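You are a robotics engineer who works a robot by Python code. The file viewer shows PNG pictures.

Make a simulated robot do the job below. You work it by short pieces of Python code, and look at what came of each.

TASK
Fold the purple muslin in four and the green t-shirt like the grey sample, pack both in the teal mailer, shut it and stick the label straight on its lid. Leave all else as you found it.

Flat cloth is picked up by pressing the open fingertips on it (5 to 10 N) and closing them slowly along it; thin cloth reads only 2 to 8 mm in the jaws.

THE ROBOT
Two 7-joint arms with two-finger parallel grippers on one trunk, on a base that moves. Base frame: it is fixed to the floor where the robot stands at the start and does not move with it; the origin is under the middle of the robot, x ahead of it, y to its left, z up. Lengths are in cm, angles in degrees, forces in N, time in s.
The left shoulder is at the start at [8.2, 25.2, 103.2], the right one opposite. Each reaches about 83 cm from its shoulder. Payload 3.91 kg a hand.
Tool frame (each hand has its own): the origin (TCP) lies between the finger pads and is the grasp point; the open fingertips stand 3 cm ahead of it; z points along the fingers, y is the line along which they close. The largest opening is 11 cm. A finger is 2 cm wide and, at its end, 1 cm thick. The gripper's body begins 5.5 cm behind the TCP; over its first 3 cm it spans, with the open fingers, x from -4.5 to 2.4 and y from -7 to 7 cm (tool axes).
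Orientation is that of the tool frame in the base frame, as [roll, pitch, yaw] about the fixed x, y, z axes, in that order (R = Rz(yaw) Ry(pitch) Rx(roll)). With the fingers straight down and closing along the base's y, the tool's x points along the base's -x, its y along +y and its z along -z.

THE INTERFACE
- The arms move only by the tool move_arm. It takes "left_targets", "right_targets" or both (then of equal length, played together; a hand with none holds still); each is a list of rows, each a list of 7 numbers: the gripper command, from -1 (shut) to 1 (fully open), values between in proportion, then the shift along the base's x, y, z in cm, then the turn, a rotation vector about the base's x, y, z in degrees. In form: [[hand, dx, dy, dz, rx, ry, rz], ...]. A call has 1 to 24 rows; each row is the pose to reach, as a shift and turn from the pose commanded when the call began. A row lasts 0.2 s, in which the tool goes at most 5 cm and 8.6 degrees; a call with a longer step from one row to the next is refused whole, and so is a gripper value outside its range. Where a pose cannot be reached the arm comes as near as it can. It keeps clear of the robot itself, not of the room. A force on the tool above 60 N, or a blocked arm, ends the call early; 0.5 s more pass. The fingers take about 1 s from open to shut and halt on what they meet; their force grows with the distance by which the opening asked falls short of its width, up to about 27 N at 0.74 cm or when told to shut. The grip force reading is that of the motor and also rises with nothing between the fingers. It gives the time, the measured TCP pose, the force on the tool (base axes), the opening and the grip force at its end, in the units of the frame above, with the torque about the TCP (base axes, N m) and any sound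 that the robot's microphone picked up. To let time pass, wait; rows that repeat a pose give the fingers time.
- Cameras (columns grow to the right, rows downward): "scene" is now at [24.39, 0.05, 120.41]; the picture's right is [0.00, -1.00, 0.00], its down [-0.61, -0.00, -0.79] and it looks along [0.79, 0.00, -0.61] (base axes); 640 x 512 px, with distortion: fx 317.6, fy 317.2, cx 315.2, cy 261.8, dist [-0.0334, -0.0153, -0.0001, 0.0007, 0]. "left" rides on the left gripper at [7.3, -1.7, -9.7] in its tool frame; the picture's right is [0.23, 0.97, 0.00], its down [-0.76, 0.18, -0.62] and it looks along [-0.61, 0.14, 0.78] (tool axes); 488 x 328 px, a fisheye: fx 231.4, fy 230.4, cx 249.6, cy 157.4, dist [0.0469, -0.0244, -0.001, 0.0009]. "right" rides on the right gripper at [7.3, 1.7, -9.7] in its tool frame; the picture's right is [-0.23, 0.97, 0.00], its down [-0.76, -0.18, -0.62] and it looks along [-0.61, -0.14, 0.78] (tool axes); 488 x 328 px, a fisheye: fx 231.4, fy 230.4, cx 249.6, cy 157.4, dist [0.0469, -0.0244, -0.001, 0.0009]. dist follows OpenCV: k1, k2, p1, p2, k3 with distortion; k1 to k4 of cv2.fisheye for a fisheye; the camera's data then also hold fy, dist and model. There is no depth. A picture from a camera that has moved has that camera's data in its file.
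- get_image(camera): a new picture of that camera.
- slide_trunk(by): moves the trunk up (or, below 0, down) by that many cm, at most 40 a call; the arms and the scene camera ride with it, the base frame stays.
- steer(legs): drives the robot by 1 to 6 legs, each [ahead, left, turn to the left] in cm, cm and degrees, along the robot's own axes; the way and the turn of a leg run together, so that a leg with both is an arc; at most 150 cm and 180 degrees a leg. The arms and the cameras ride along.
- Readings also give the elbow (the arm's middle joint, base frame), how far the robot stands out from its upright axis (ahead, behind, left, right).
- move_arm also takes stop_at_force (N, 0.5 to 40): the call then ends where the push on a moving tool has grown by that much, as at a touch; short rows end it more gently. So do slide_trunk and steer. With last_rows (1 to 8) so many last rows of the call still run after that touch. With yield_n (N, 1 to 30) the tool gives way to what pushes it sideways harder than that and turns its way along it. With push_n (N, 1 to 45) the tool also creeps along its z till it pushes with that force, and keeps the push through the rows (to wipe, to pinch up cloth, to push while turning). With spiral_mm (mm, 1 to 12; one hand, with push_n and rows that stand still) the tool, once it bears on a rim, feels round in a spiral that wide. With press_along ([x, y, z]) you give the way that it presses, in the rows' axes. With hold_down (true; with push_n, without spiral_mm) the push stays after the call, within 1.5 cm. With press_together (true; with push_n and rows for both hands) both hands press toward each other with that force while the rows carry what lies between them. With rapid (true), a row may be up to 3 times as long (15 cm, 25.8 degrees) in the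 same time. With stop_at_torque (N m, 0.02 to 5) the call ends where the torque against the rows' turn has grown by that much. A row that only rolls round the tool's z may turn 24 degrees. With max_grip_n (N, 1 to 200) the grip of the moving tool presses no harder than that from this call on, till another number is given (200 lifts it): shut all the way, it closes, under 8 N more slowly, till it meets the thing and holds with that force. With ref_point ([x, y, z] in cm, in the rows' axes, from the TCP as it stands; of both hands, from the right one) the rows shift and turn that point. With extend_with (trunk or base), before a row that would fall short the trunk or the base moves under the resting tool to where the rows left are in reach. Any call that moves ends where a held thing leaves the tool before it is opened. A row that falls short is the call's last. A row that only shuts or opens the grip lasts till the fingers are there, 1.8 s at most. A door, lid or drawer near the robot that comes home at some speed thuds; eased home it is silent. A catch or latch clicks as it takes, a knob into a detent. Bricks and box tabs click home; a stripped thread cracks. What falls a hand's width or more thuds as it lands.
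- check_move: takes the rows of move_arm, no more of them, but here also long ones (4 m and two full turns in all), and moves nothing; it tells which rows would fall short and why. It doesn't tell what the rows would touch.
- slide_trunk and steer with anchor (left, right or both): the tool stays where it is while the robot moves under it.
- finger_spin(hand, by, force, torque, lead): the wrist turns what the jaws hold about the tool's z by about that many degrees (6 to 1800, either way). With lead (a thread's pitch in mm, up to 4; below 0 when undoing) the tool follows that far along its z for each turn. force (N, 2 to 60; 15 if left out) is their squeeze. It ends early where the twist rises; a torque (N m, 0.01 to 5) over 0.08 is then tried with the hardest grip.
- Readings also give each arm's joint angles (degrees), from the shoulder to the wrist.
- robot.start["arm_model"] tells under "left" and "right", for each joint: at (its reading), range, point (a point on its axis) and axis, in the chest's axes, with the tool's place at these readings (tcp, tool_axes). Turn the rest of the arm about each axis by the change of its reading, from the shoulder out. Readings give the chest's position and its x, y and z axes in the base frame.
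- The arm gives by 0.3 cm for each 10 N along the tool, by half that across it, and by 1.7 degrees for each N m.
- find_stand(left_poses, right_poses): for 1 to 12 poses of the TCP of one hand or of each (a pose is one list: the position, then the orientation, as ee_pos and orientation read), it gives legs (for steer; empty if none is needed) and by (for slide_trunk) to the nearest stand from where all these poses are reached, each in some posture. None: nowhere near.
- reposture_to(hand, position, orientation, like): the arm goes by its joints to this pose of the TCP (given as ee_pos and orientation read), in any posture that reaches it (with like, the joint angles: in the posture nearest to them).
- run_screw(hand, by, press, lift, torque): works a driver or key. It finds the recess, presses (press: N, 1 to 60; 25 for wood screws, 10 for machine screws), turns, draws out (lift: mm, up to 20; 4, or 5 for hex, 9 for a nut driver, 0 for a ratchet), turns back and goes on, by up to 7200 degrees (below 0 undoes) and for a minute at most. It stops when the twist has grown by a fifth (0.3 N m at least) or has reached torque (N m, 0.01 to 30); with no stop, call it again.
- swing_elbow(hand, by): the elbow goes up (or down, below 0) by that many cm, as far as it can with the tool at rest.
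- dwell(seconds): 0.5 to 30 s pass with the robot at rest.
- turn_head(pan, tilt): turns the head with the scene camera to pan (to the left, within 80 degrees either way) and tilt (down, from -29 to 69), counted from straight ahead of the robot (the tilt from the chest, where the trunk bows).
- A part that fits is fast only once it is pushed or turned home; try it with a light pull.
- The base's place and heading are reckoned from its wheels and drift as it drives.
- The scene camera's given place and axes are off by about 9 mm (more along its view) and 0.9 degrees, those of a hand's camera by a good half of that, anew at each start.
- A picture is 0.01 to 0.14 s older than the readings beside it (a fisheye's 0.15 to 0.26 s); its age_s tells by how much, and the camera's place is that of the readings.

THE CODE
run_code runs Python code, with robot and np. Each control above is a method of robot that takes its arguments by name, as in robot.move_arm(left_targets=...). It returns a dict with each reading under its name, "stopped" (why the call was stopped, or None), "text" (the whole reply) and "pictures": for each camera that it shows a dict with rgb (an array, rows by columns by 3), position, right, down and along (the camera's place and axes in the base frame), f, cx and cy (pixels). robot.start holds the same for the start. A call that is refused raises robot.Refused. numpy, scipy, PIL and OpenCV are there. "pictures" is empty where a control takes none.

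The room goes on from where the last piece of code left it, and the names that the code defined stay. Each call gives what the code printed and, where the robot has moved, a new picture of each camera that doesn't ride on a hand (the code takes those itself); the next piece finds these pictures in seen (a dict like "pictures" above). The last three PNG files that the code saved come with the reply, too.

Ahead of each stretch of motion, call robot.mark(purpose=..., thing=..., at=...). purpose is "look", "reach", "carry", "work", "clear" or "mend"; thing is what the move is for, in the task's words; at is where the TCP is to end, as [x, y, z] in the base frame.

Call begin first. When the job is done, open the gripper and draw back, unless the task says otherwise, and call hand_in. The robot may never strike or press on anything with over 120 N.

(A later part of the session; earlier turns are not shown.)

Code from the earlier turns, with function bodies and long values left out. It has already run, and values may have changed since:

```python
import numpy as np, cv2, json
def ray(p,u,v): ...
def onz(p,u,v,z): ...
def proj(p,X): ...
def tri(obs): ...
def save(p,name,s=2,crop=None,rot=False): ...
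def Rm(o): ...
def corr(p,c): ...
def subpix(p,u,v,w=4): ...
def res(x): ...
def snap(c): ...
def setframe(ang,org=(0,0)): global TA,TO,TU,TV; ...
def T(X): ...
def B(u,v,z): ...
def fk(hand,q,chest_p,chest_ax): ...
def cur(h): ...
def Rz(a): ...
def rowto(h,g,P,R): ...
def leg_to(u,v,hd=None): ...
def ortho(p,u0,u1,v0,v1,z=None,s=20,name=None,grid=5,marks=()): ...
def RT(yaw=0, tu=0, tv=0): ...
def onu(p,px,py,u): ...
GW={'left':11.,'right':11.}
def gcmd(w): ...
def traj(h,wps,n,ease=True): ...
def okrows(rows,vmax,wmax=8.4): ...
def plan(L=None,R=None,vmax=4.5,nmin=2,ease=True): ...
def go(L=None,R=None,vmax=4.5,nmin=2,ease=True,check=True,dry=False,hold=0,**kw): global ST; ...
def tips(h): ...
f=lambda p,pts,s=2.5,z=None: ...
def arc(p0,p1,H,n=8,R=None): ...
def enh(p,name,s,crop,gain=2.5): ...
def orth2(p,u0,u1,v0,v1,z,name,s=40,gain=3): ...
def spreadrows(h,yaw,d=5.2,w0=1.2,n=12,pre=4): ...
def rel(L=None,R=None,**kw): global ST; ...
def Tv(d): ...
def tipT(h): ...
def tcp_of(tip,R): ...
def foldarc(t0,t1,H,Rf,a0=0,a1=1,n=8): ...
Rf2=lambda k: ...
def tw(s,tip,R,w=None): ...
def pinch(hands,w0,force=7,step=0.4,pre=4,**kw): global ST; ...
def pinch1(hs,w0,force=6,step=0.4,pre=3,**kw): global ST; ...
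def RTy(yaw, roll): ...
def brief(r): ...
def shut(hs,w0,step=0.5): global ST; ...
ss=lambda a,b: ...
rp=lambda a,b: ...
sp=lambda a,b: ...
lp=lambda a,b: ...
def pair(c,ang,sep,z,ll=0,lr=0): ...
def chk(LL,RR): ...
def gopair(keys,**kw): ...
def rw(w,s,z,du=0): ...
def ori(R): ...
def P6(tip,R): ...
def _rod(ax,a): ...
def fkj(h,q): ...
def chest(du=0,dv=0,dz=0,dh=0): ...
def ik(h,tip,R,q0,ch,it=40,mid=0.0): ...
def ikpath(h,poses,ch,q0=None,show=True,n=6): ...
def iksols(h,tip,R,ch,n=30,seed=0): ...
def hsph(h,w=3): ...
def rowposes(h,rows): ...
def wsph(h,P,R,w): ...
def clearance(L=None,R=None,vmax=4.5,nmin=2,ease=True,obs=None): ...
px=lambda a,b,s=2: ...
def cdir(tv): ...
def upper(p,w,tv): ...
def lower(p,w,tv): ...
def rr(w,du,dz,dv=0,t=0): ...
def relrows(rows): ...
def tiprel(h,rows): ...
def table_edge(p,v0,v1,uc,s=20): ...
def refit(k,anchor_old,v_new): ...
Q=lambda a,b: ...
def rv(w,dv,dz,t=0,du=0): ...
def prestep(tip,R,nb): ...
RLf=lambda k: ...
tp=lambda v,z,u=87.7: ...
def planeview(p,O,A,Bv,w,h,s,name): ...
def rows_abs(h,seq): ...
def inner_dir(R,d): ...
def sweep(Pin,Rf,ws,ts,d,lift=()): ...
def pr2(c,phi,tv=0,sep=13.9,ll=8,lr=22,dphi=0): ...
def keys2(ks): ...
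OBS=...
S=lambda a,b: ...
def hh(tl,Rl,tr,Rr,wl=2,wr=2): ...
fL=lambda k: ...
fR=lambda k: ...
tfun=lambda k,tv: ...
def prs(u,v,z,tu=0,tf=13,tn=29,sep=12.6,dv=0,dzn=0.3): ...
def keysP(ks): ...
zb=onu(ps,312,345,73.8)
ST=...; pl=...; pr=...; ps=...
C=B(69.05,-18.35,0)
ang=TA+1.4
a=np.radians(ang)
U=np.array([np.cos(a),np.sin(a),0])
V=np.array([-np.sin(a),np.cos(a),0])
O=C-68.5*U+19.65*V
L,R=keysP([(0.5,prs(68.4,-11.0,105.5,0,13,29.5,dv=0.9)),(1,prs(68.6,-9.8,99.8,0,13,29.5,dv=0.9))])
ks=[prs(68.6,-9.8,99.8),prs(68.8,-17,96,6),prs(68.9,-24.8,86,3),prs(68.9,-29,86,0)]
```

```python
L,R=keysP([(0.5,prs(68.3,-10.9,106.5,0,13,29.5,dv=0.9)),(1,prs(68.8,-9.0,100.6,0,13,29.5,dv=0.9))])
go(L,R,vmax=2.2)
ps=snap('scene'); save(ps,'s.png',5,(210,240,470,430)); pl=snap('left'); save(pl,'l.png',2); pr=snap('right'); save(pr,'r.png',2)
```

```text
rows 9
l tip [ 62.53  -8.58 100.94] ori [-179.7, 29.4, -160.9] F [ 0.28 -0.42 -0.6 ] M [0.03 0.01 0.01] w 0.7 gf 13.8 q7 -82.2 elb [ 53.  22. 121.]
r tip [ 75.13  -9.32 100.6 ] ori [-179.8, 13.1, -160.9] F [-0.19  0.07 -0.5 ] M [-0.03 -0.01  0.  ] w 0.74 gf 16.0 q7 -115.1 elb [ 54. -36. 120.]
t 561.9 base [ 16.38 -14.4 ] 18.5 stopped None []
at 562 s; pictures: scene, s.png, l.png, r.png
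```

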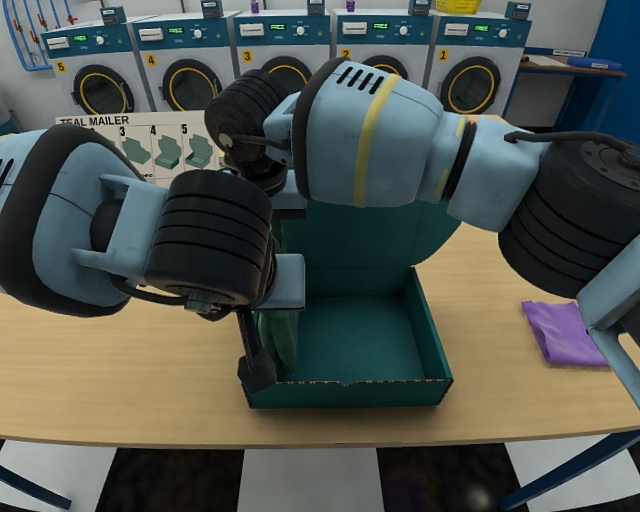

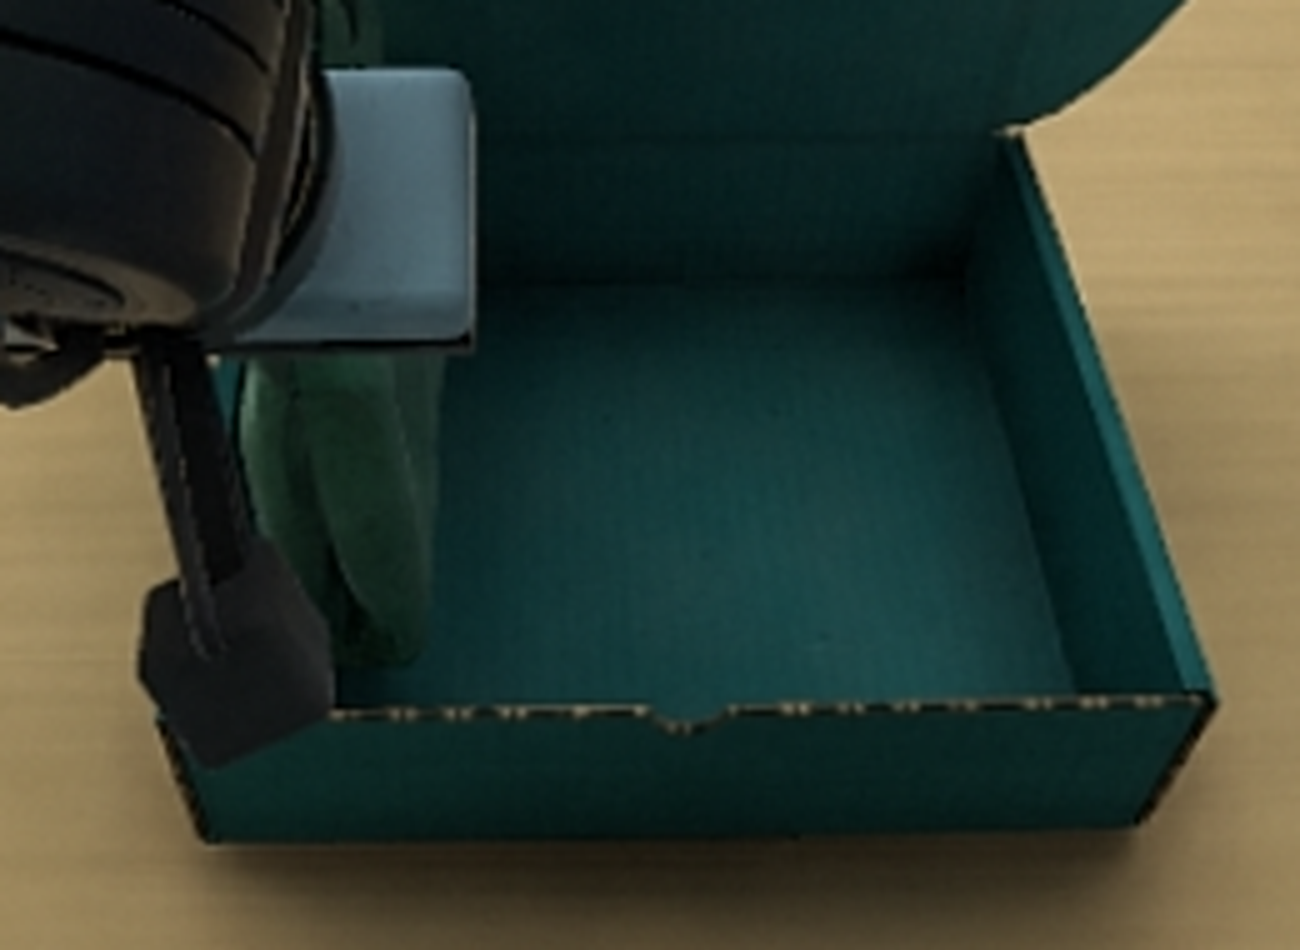

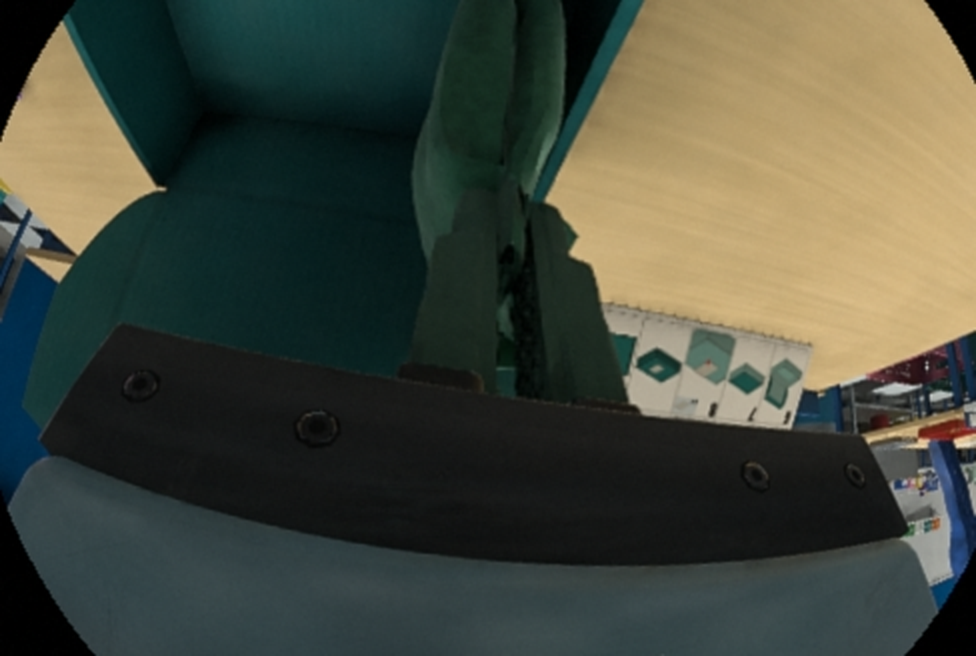

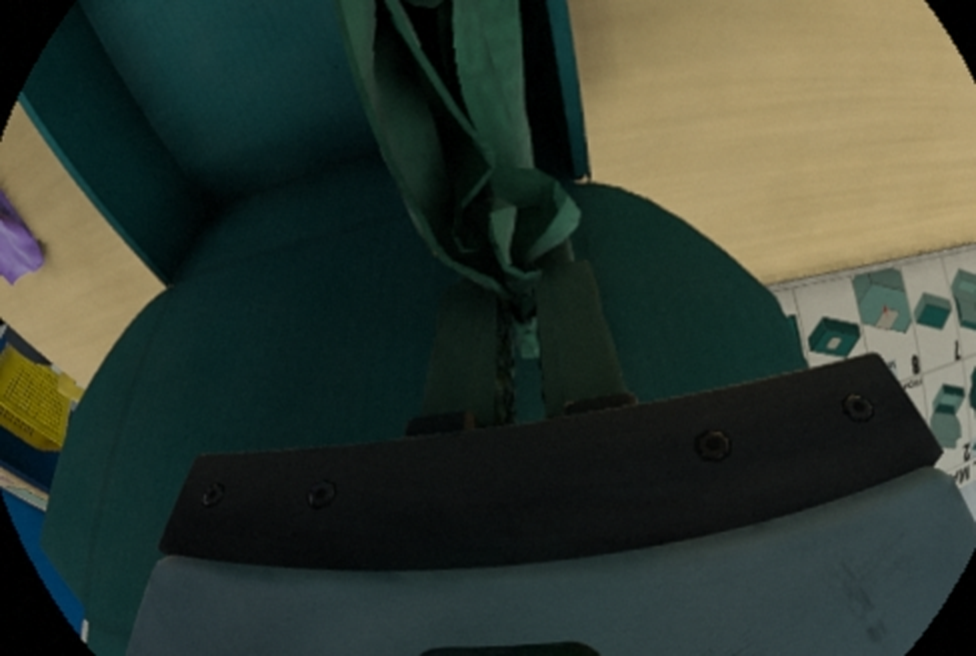

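```python
q=dict(ps); q['position']=np.array(ps['position'])+(B(62.53,-8.58,100.94)-B(60.46,-13.36,112.27))
X,e=tri([(q,*px(646,688)),(ps,210+(412-2.5)/5,240+(663-2.5)/5)]); print(T(X),e)
print([onu(ps,210+(412-2.5)/5,240+(663-2.5)/5,u).round(1) for u in(59,60,61)])
```

```text
[ 61.36 -11.34  85.03] [0.0, 0.0]
[array([ 59. , -11.7,  89.4]), array([ 60. , -11.5,  87.6]), array([ 61. , -11.4,  85.7])]
at 562 s; pictures: none, as the robot has not moved
```

```python
ks=[(0.15,prs(68.8,-9.3,98.0,2,13,29.5,dv=0.9)),(0.4,prs(68.8,-14.8,96.6,8,13,29.5,dv=0.9)),(0.68,prs(68.8,-20.3,93.2,12,13,29.5,dv=0.9)),(1,prs(68.8,-23.8,88.8,10,13,29.5,dv=0.9))]
L,R=keysP(ks); clearance(L,R)
go(L,R,vmax=2.3)
ps=snap('scene'); save(ps,'s.png',5,(210,240,470,430)); pl=snap('left'); save(pl,'l.png',2); pr=snap('right'); save(pr,'r.png',2)
```

```text
n 9 hand-hand [0. 0. 0. 0. 0. 0. 0. 0. 0.] {('front', 'l'): (2.4, 8), ('wr', 'l'): (4.9, 8), ('wr', 'r'): (5.3, 8), ('lid', 'r'): (1.8, 5)}
rows 18
l tip [ 62.5  -23.28  89.04] ori [170.0, 29.9, -160.7] F [ 0.72 -0.36 -0.5 ] M [ 0.04 -0.01  0.  ] w 0.7 gf 13.9 q7 -73.7 elb [ 55.   3. 115.]
r tip [ 75.07 -24.32  88.81] ori [169.8, 13.0, -160.6] F [-0.42 -0.28 -0.3 ] M [0.05 0.02 0.02] w 0.74 gf 15.2 q7 -120.6 elb [ 52. -53. 112.]
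t 566.3 base [ 16.38 -14.4 ] 18.5 stopped None []
at 566 s; pictures: scene, s.png, l.png, r.png
```

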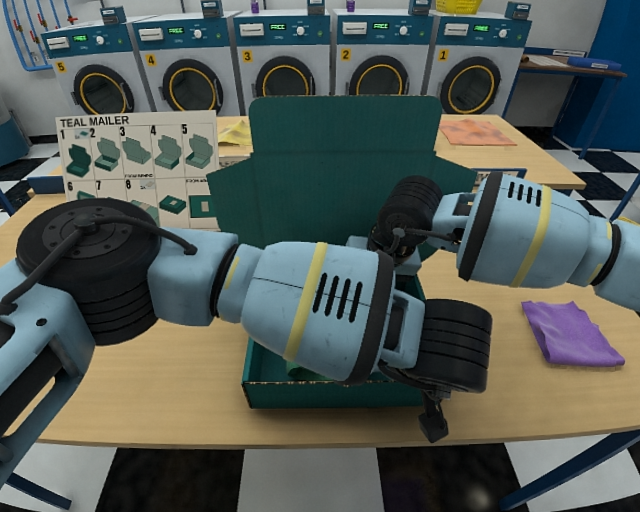

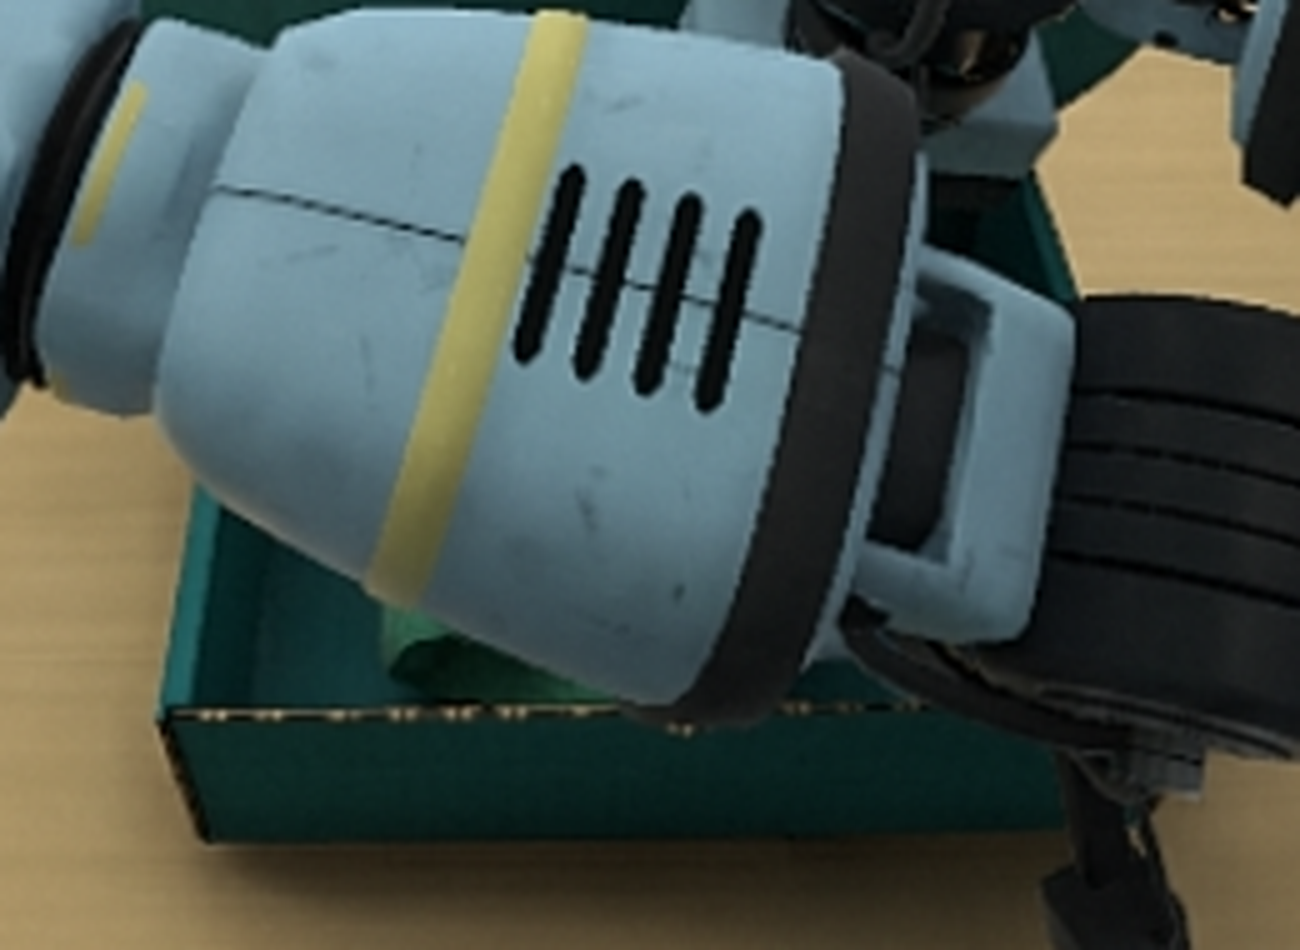

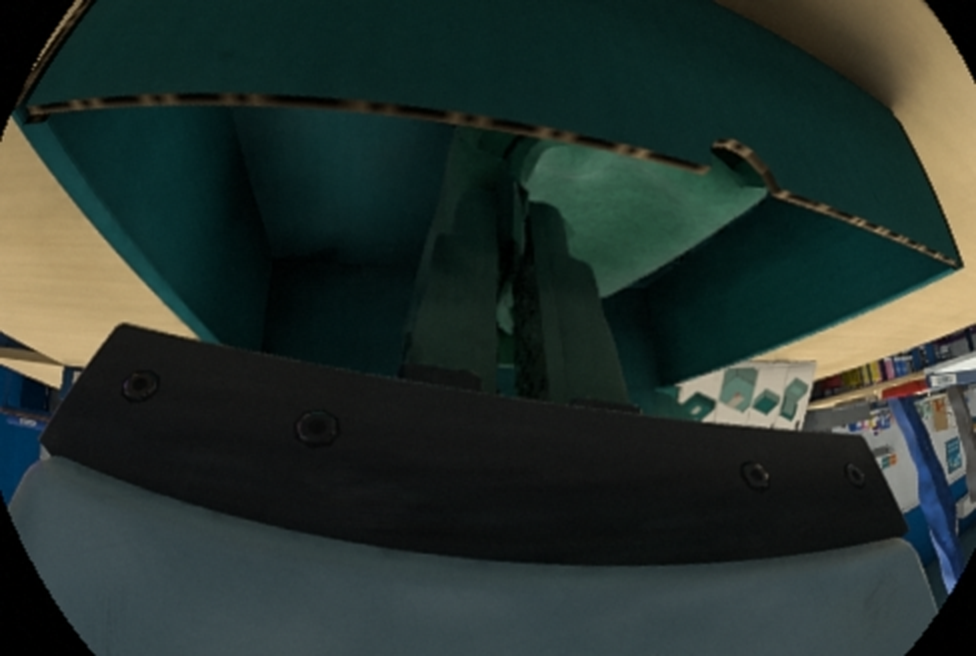

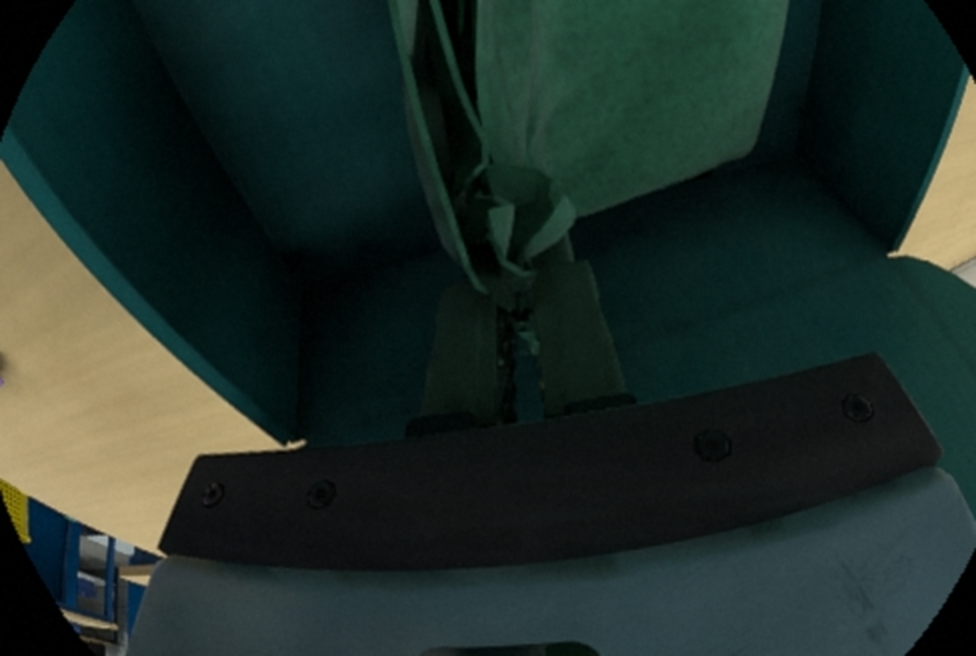

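```python
S=lambda a,b:(210+(a-2.5)/5,240+(b-2.5)/5)
print([T(onz(ps,*S(385,650),z)).round(1) for z in(83.5,84.5)],np.round(f(pr,[(752,150),(787,0),(580,215)],2,z=84.8),1))
def clr(k,w=2.0):
    out=[hh(*k[0],*k[1],w,w)]
    for h,(tp_,R_) in zip(('left','right'),k):
        X,r=wsph(h,B(*tcp_of(tp_,R_)),R_,w)
        out.append({n:round(float((np.linalg.norm(np.maximum(np.maximum(np.array(lo)-X,X-np.array(hi)),0),axis=1)-r).min()),1) for n,(lo,hi) in OBS.items() if n!='wl'})
    return out
ks=[prs(68.9,-25.4,86.8,6,dv=0.9),prs(68.9,-26,86,3,dv=0.9),prs(68.9,-28,85.8,0,dv=0.9),prs(68.9,-29.8,85.8,-2,dv=0.9),prs(68.9,-30,88,-3,dv=0.9)]
for k in ks: print(k[1][0],clr(k))
print(chk([k[0] for k in ks],[k[1] for k in ks]))
```

```text
[array([ 62.7, -10.3,  83.5]), array([ 62.1, -10.4,  84.5])] [[ 76.6 -12.7  84.8]
 [ 69.7 -11.8  84.8]
 [ 77.8 -21.   84.8]]
[ 75.2  -25.85  86.8 ] [0.2, {'front': 1.5, 'wr': 3.1, 'lid': 16.2}, {'front': 8.2, 'wr': 3.6, 'lid': 1.9}]
[ 75.2  -26.45  86.  ] [0.2, {'front': 1.2, 'wr': 2.6, 'lid': 16.2}, {'front': 7.6, 'wr': 3.1, 'lid': 2.0}]
[ 75.2  -28.45  85.8 ] [0.3, {'front': 1.1, 'wr': 2.2, 'lid': 16.3}, {'front': 7.5, 'wr': 2.2, 'lid': 2.0}]
[ 75.2  -30.25  85.8 ] [0.3, {'front': 1.1, 'wr': 1.5, 'lid': 16.2}, {'front': 7.4, 'wr': 0.6, 'lid': 2.0}]
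[ 75.2  -30.45  88.  ] [0.3, {'front': 2.2, 'wr': 1.6, 'lid': 16.2}, {'front': 9.0, 'wr': 0.9, 'lid': 2.0}]
every row is in reach
at 566 s; pictures: scene
```

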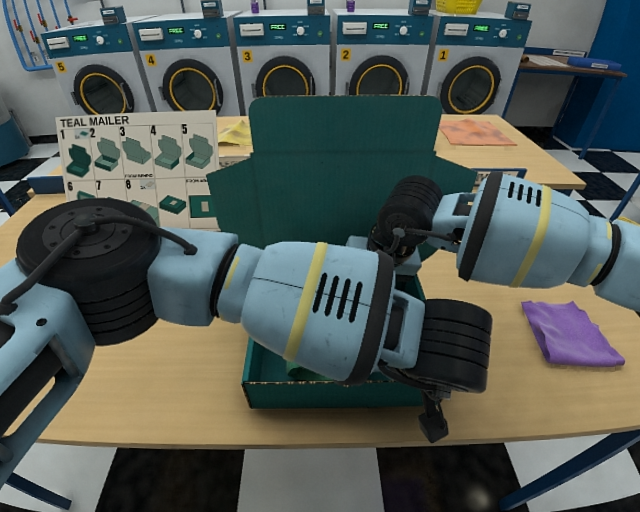

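```python
seq=[(prs(68.9,-24.8,87.3,7,dv=0.9),0),(prs(68.9,-25.3,86.0,3,dv=0.9),0),(prs(68.9,-25.5,85.9,2,dv=0.9),1.9),(prs(68.9,-26.6,85.9,1,dv=0.9),1.9),(prs(68.9,-27.8,85.9,0,dv=0.9),1.9),(prs(68.9,-29.0,86.0,-1,dv=0.9),1.9),(prs(68.8,-29.5,87.3,-2,dv=0.9),1.9),(prs(68.4,-29.3,90,-2,dv=0.9),1.9),(prs(67.5,-28.5,93.5,-1,dv=0.9),1.9),(prs(66.5,-27,96,0,dv=0.9),1.9)]
a=dict(left_targets=rows_abs('left',[(*k[0],w) for k,w in seq]),right_targets=rows_abs('right',[(*k[1],w) for k,w in seq]))
t=robot.check_move(**a)['text']; print(t)
if 'every' in t:
    robot.mark(purpose='clear',thing='green t-shirt',at=list(map(float,B(72.5,-27.5,99))))
    ST=robot.move_arm(**a); GW['left']=GW['right']=1.9; brief(ST)
pl=snap('left'); save(pl,'l.png',2); pr=snap('right'); save(pr,'r.png',2); orth2(pr,57,81,-36,-4,85,'o.png',s=28,gain=2)
```

```text
every row is in reach
l tip [ 60.23 -26.61  96.33] ori [179.8, 28.8, -160.4] F [ 0.24 -0.83 -0.4 ] M [0.1  0.01 0.04] w 1.89 gf 0.1 q7 -73.8 elb [ 55.   4. 118.]
r tip [ 72.85 -27.43  95.96] ori [179.9, 12.8, -160.9] F [ 0.19 -0.07 -0.2 ] M [0.   0.01 0.01] w 1.92 gf 0.1 q7 -115.3 elb [ 52. -54. 117.]
t 568.9 base [ 16.38 -14.4 ] 18.5 stopped None []
at 569 s; pictures: scene, l.png, r.png, o.png
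```

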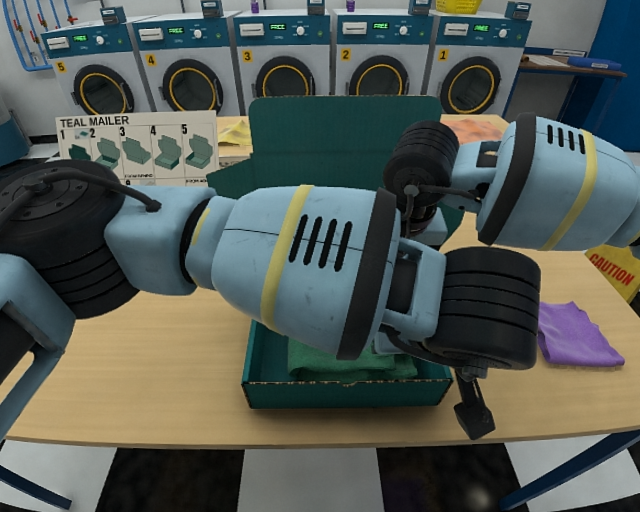

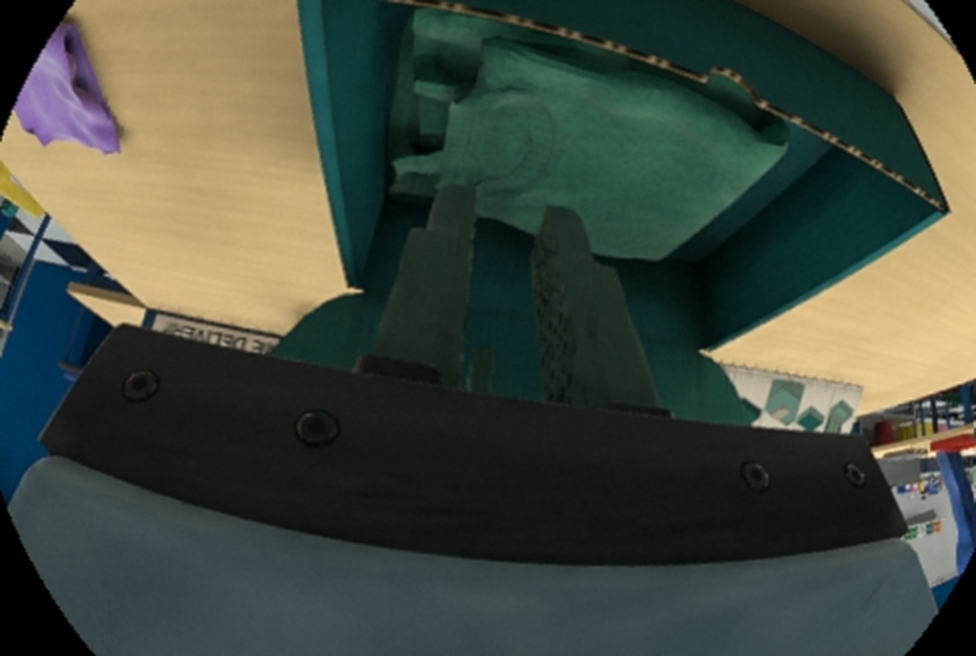

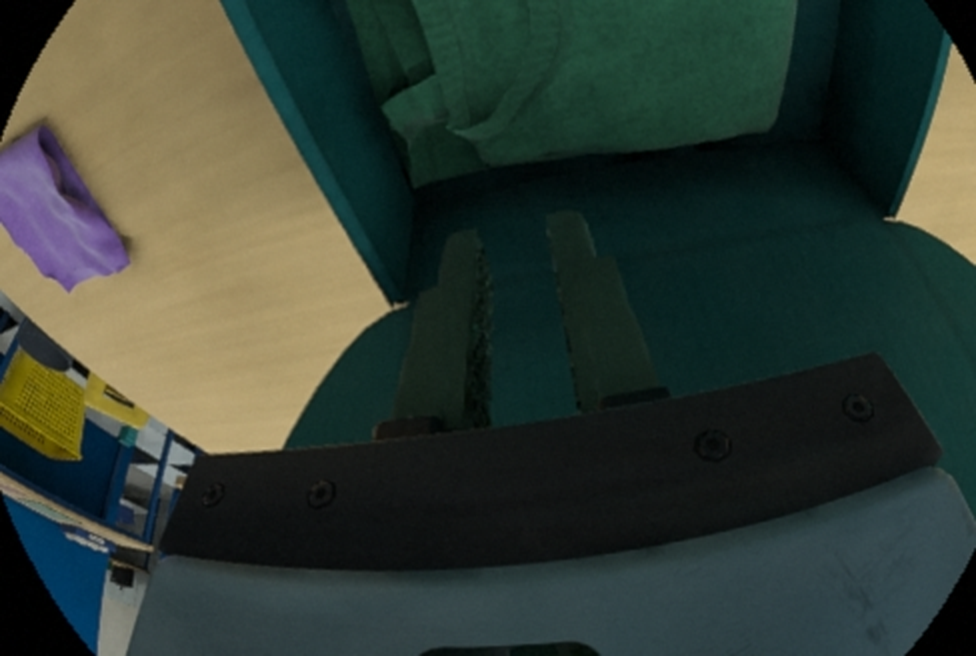

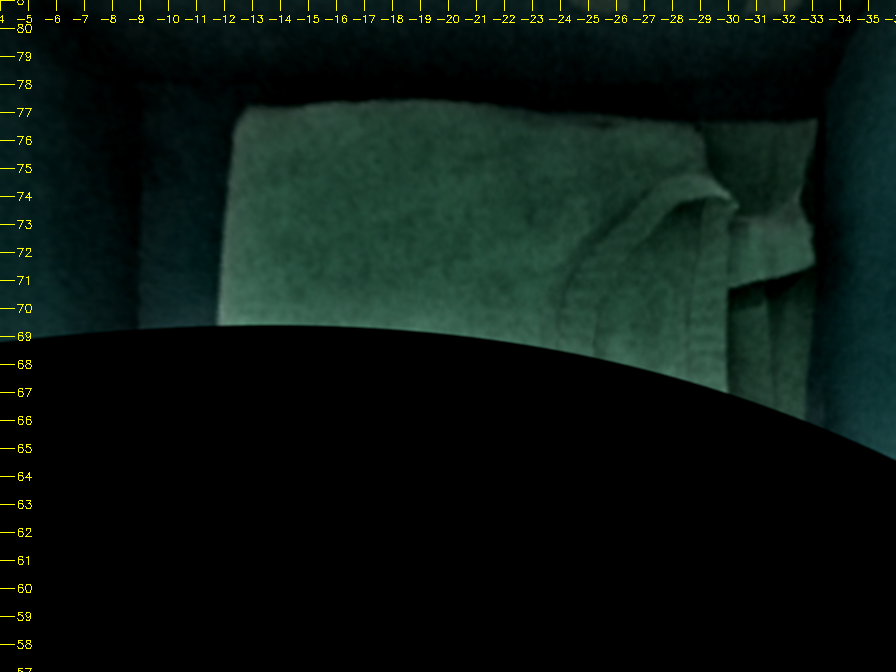

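```python
orth2(pl,55,83,-37,-3,85.3,'o2.png',s=28,gain=2)
enh(pl,'l.png',5,(170,0,410,150),gain=2.2); enh(pr,'r.png',5,(160,0,420,120),gain=2.5)
```

```text
at 569 s; pictures: o2.png, l.png, r.png
```

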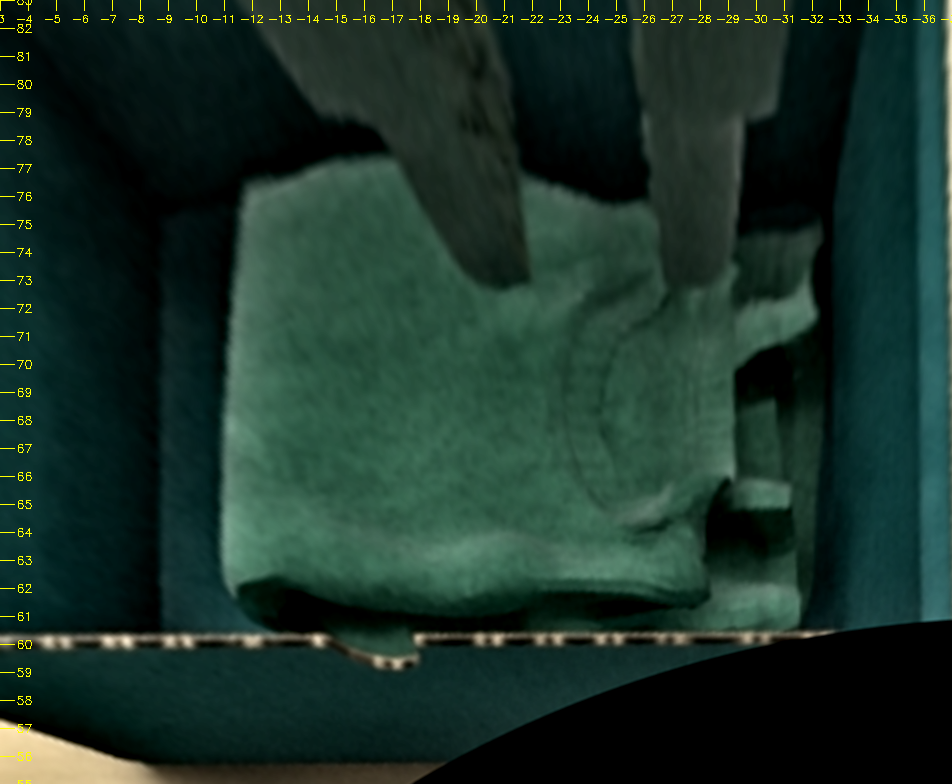

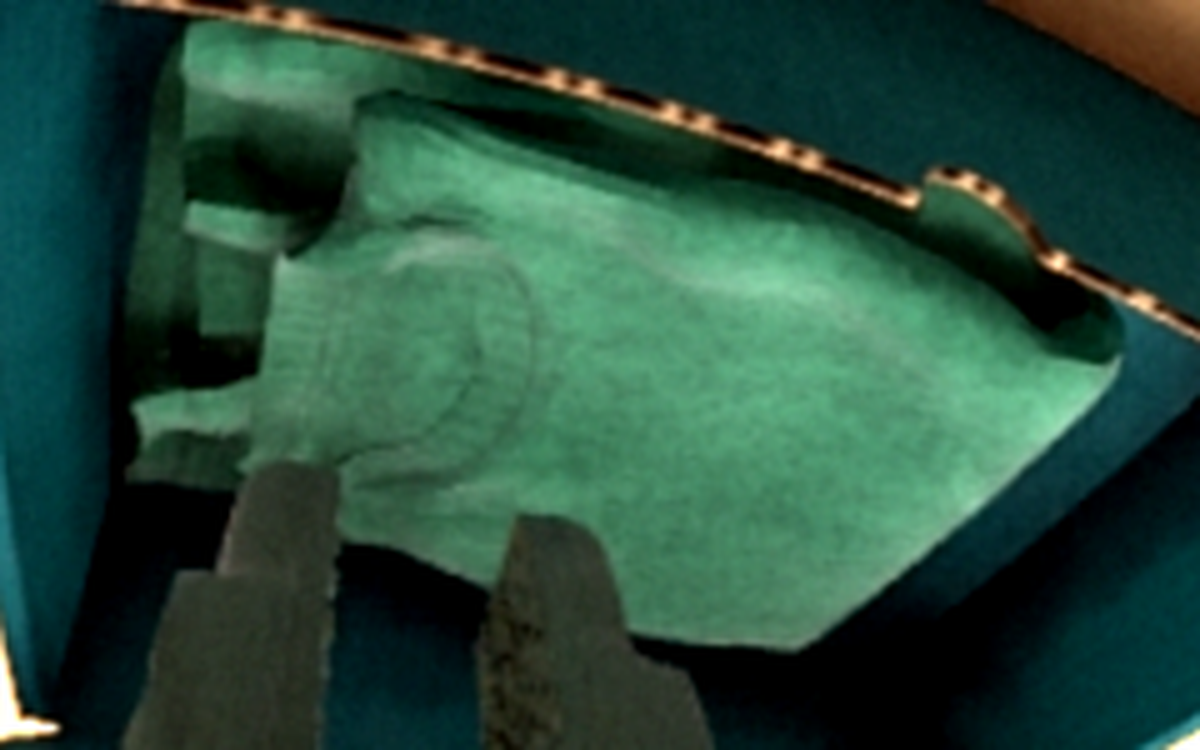

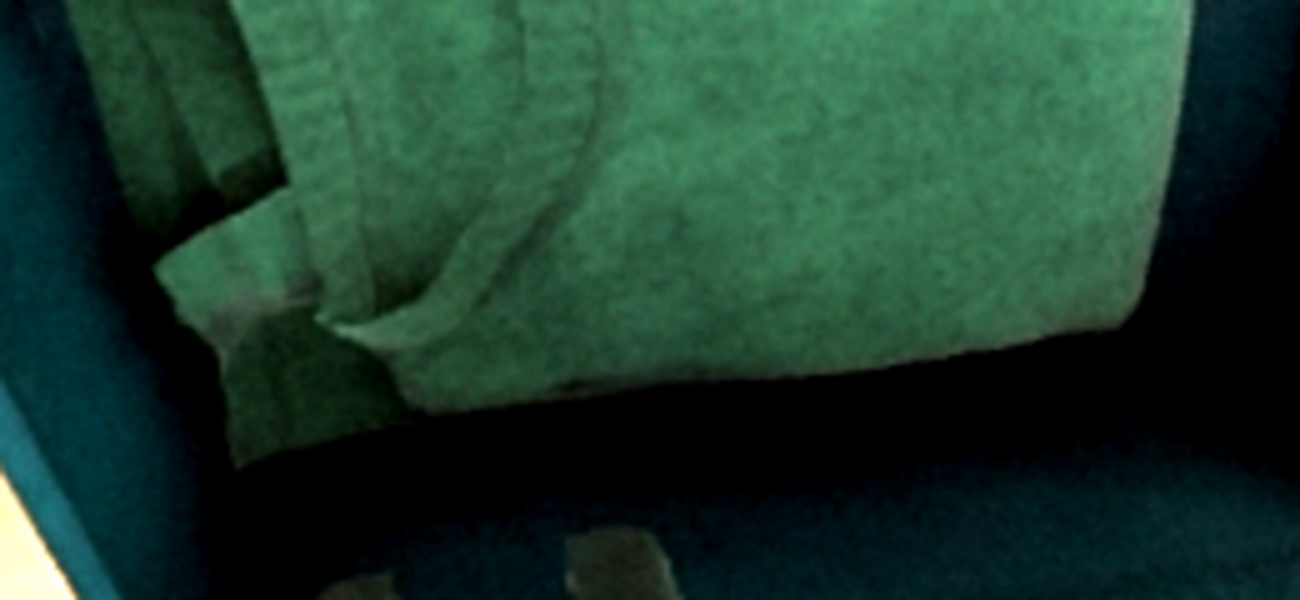

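```python
L=[tw(0.45,(59,-12,99),RT(35,-4,16)),tw(1,(59.5,3,99),RT(90,-15,5),4.0)]
R=[tw(0.35,(71.5,-27.8,95.5),RT(0,-2,10)),tw(1,(68.6,-28.2,90.5),RT(0,-6,3),3.4)]
clearance(L,R)
robot.mark(purpose='mend',thing='green t-shirt',at=list(map(float,B(68.5,-28,88))))
go(L,R)
ps=snap('scene'); pr=snap('right'); save(pr,'r.png',2); orth2(pr,60,80,-36,-16,85.3,'o.png',s=40,gain=2); orth2(ps,57,82,-37,-3,85.3,'o2.png',s=26,gain=2)
```

```text
n 20 hand-hand [ 0.  0. -0. -1. -1. -1.  1.  3.  5.  7. 10. 12. 13. 14. 14. 15. 16. 17. 17. 18.] {('wr', 'r'): (2.8, 19), ('lid', 'r'): (4.4, 0)}
rows 20
l tip [59.47  3.02 99.  ] ori [-174.5, -14.9, -72.4] F [-0.   -0.32 -0.1 ] M [ 0.07  0.01 -0.01] w 4.0 gf 0.0 q7 -21.4 elb [ 44.  36. 113.]
r tip [ 68.54 -28.14  90.51] ori [-173.9, 3.1, -160.7] F [-0.16  0.16 -0.4 ] M [-0.02 -0.05  0.01] w 3.22 gf 0.2 q7 -113.2 elb [ 52. -53. 115.]
t 573.3 base [ 16.38 -14.4 ] 18.5 stopped None []
at 573 s; pictures: scene, r.png, o.png, o2.png
```

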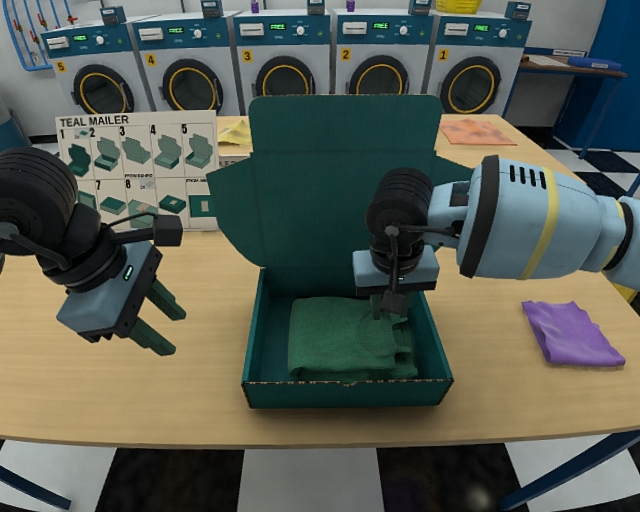

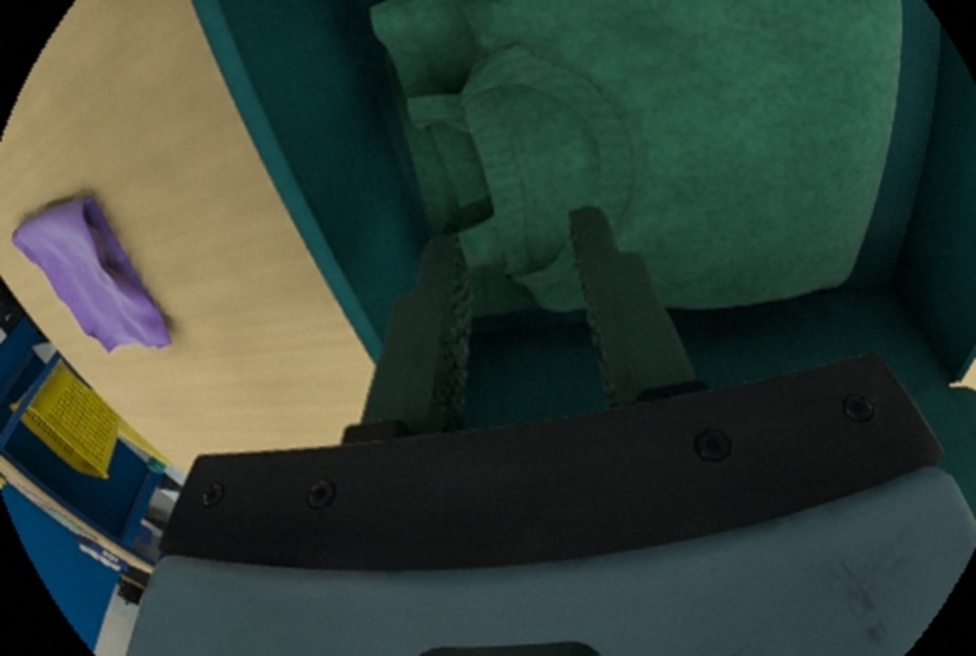

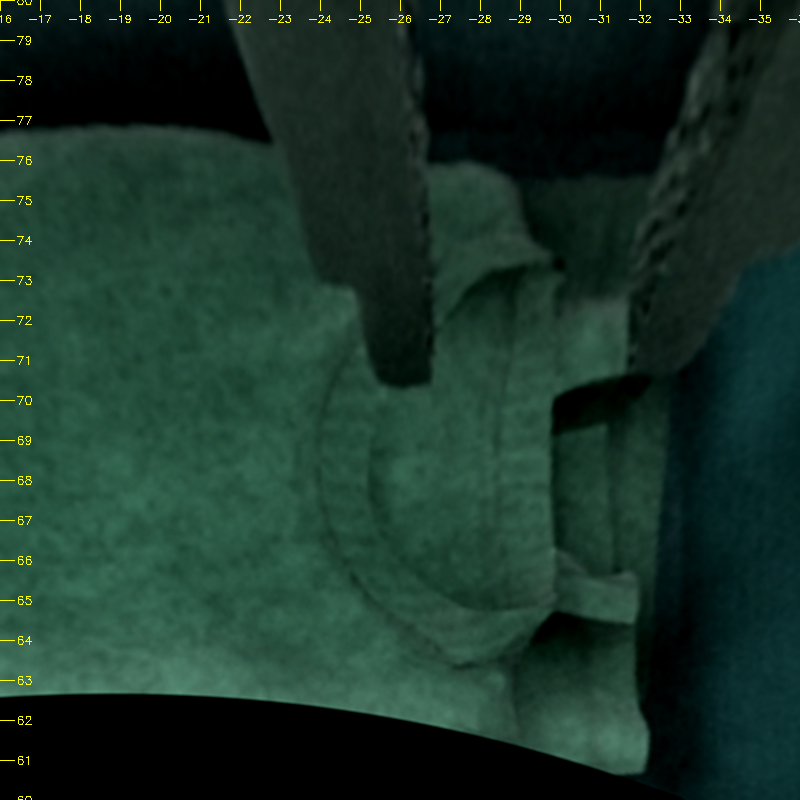

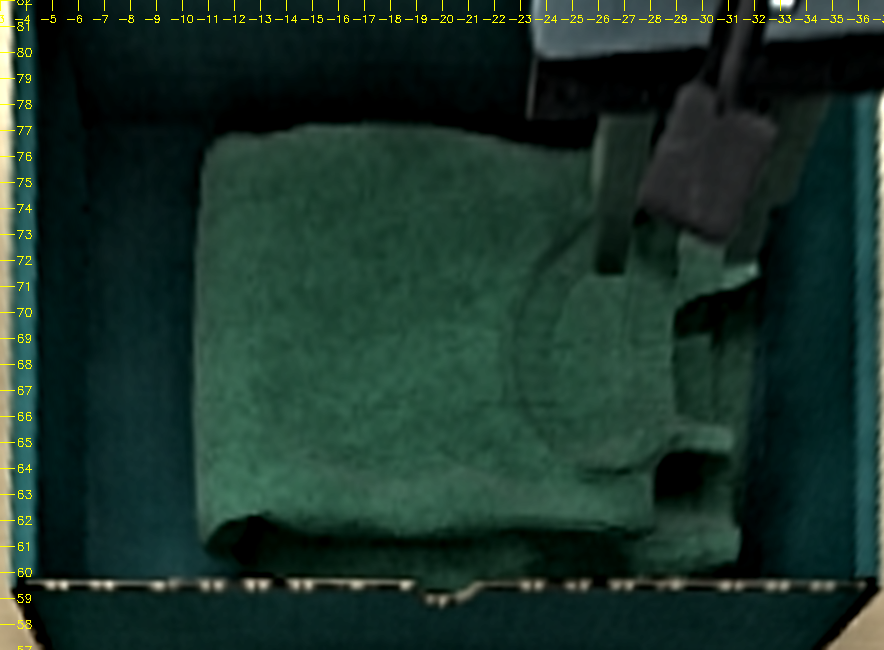

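```python
Lp=lambda a,b:(170+(a-2.5)/5,(b-2.5)/5)
for n,a,b_ in[('near neck',(283,258),(463,92)),('valley',(205,333),(445,228)),('near flap corner',(187,205),(408,98)),('collar front',(535,340),(633,150)),('near hem corner',(187,30),(372,10))]:
    X,e=tri([(pl,*Lp(*a)),(pr,*px(*b_))]); 
    q=dict(pl); q['position']=np.array(pl['position'])-0.9*TV
    X2,e2=tri([(q,*Lp(*a)),(pr,*px(*b_))]); print(n,T(X).round(1),e,T(X2).round(1),e2)
```

```text
near neck [ 64.2 -29.2  87.3] [0.12, 0.12] [ 64.4 -29.7  86.8] [0.3, 0.3]
valley [ 69.9 -31.4  84.9] [0.92, 0.92] [ 70.7 -32.1  83.8] [0.57, 0.57]
near flap corner [ 64.1 -31.2  86.5] [0.18, 0.18] [ 64.3 -31.8  85.9] [0.22, 0.22]
collar front [ 68.9 -23.3  83. ] [0.39, 0.39] [ 69.2 -23.6  82.6] [0.05, 0.05]
near hem corner [ 60.7 -31.7  85.6] [0.22, 0.22] [ 60.8 -32.3  85.1] [0.19, 0.19]
at 573 s; pictures: none, as the robot has not moved
```

```python
Rg=RT(0,3,3)
go(None,[tw(0.55,(68.2,-28.8,87.0),RT(0,1,3)),tw(1,(68.1,-28.85,84.8),Rg,3.4)],vmax=1.6)
pr=snap('right'); save(pr,'l.png',2)
rel(R=[(w,0,0,0) for w in(2.6,1.8,1.0,0,0)])
pr=snap('right'); save(pr,'r.png',2)
```

```text
rows 6
l tip [59.46  3.01 99.03] ori [-174.5, -14.8, -72.6] F [-0.23 -0.34 -0.1 ] M [ 0.06 -0.03  0.01] w 4.0 gf 0.1 q7 -21.5 elb [ 44.  36. 113.]
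r tip [ 68.15 -28.88  84.82] ori [177.1, 3.2, -160.6] F [-0.76 -0.37  0.1 ] M [ 0.06 -0.11  0.02] w 3.22 gf 0.0 q7 -116.5 elb [ 51. -56. 112.]
t 574.9 base [ 16.38 -14.4 ] 18.5 stopped None []
l tip [59.46  3.01 99.02] ori [-174.5, -14.8, -72.6] F [-0.13 -0.06  0.1 ] M [ 0.04 -0.01  0.  ] w 4.0 gf 0.1 q7 -21.5 elb [ 44.  36. 113.]
r tip [ 68.15 -28.85  84.82] ori [177.1, 3.2, -160.6] F [-0.83 -0.24  0.  ] M [ 0.06 -0.11  0.02] w 0.0 gf 19.5 q7 -116.5 elb [ 51. -56. 112.]
t 576.9 base [ 16.38 -14.4 ] 18.5 stopped None []
at 577 s; pictures: scene, l.png, r.png
```

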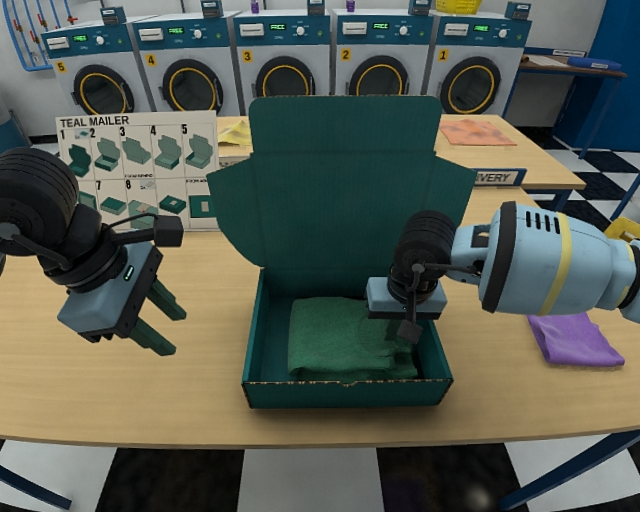

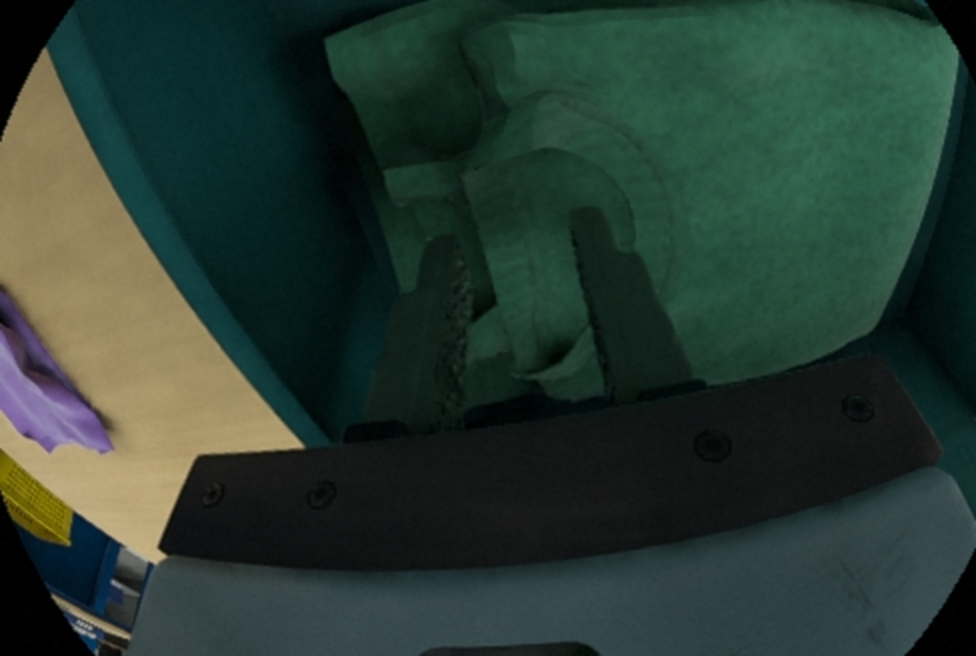

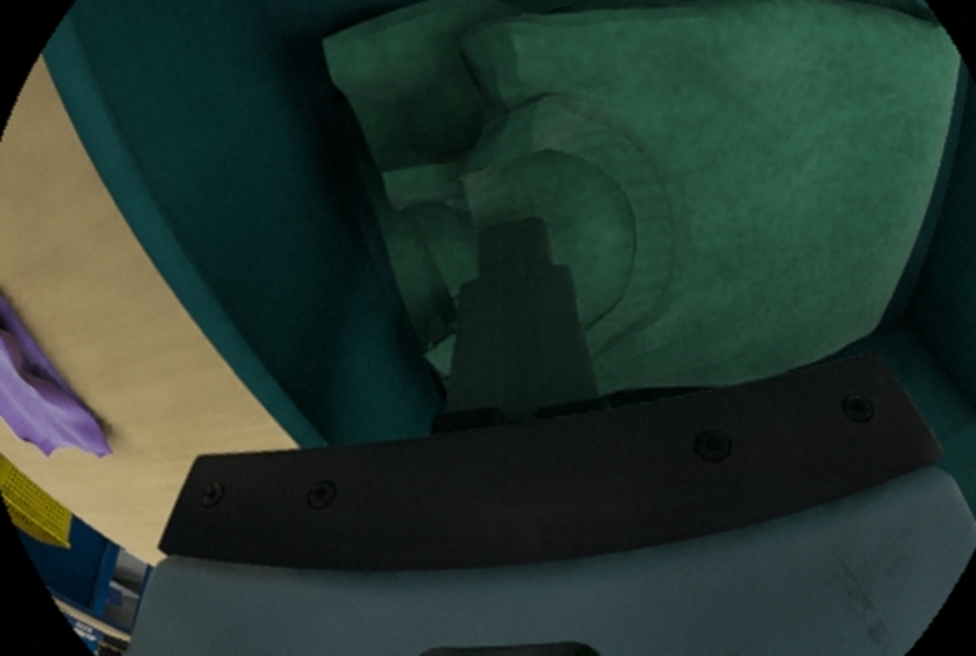

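```python
Rh=RT(0,-6.1,3.1); camh=B(68.54,-28.14,90.51)+Rh@np.array([7.3,1.7,-12.7])
p0,R0=cur('right'); print(T(pr['position']),T(p0+R0@np.array([7.3,1.7,-9.7])),T(camh))
camh=camh+Rh@R0.T@(np.array(pr['position'])-(p0+R0@np.array([7.3,1.7,-9.7])))
def tri2(o1,X1,p,a,b):
    d1=X1-o1; d1/=np.linalg.norm(d1); o2,d2=ray(p,a,b); A=np.zeros((3,3));bb=np.zeros(3)
    for o,d in((o1,d1),(o2,d2)): M=np.eye(3)-np.outer(d,d);A+=M;bb+=M@o
    X=np.linalg.solve(A,bb); return T(X).round(1),round(float(np.linalg.norm(np.cross(X-o1,d1))),2)
for n,X1,q in[('near neck',(65.0,-29.85),(463,175)),('near flap c',(64.45,-31.85),(383,172)),('hem corner',(60.7,-32.05),(324,39)),('front collar',(68.3,-23.9),(672,240)),('inner collar',(68.3,-25.2),(636,240))]:
    print(n,tri2(camh,B(*X1,85.3),pr,*px(*q)))
cams=np.array(ps['position'])
for n,X1,q in[('near neck',(65.3,-28.8),(463,175)),('hem corner',(60.3,-31.3),(324,39)),('front collar',(68.7,-22.8),(672,240))]:
    print('scene',n,tri2(cams-0.9*TV,B(X1[0],X1[1]-0.9,85.3),pr,*px(*q)))
```

```text
[ 60.4  -28.52  96.69] [ 60.15 -27.82  97.16] [ 60.58 -25.1  102.54]
near neck (array([ 64.9, -29.8,  85.8]), 0.02)
near flap c (array([ 64.4, -31.8,  85.3]), 0.01)
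hem corner (array([ 60.7, -32.1,  85.1]), 0.01)
front collar (array([ 68.5, -24. ,  85.2]), 0.21)
inner collar (array([ 68.5, -25.2,  85. ]), 0.07)
scene near neck (array([ 65.1, -29.7,  85.5]), 0.11)
scene hem corner (array([ 60.7, -32.4,  84.5]), 0.08)
scene front collar (array([ 69.3, -23.8,  84.4]), 0.03)
at 577 s; pictures: none, as the robot has not moved
```

```python
rel(R=[(1.8,0,0,0.5),(3.6,0,0,0.7),(3.6,0,0,0.7),(3.6,0,-0.05,0),(3.6,0,-0.05,-0.85),(2.7,0,-0.05,-0.85),(1.9,0,-0.05,-0.85),(1.0,0,-0.05,-0.85),(0,0,-0.05,-0.85),(0,0,-0.05,-0.85)])
pr=snap('right'); save(pr,'r.png',2)
```

```text
l tip [59.46  3.01 99.03] ori [-174.5, -14.8, -72.6] F [-0.29 -0.22 -0.1 ] M [ 0.05 -0.04  0.  ] w 4.0 gf 0.0 q7 -21.5 elb [ 44.  36. 113.]
r tip [ 68.06 -29.    83.99] ori [177.1, 3.2, -160.6] F [-0.03 -0.09  0.3 ] M [ 0.03 -0.02  0.01] w 0.18 gf 15.9 q7 -116.6 elb [ 51. -56. 111.]
t 580.2 base [ 16.38 -14.4 ] 18.5 stopped None []
at 580 s; pictures: scene, r.png
```

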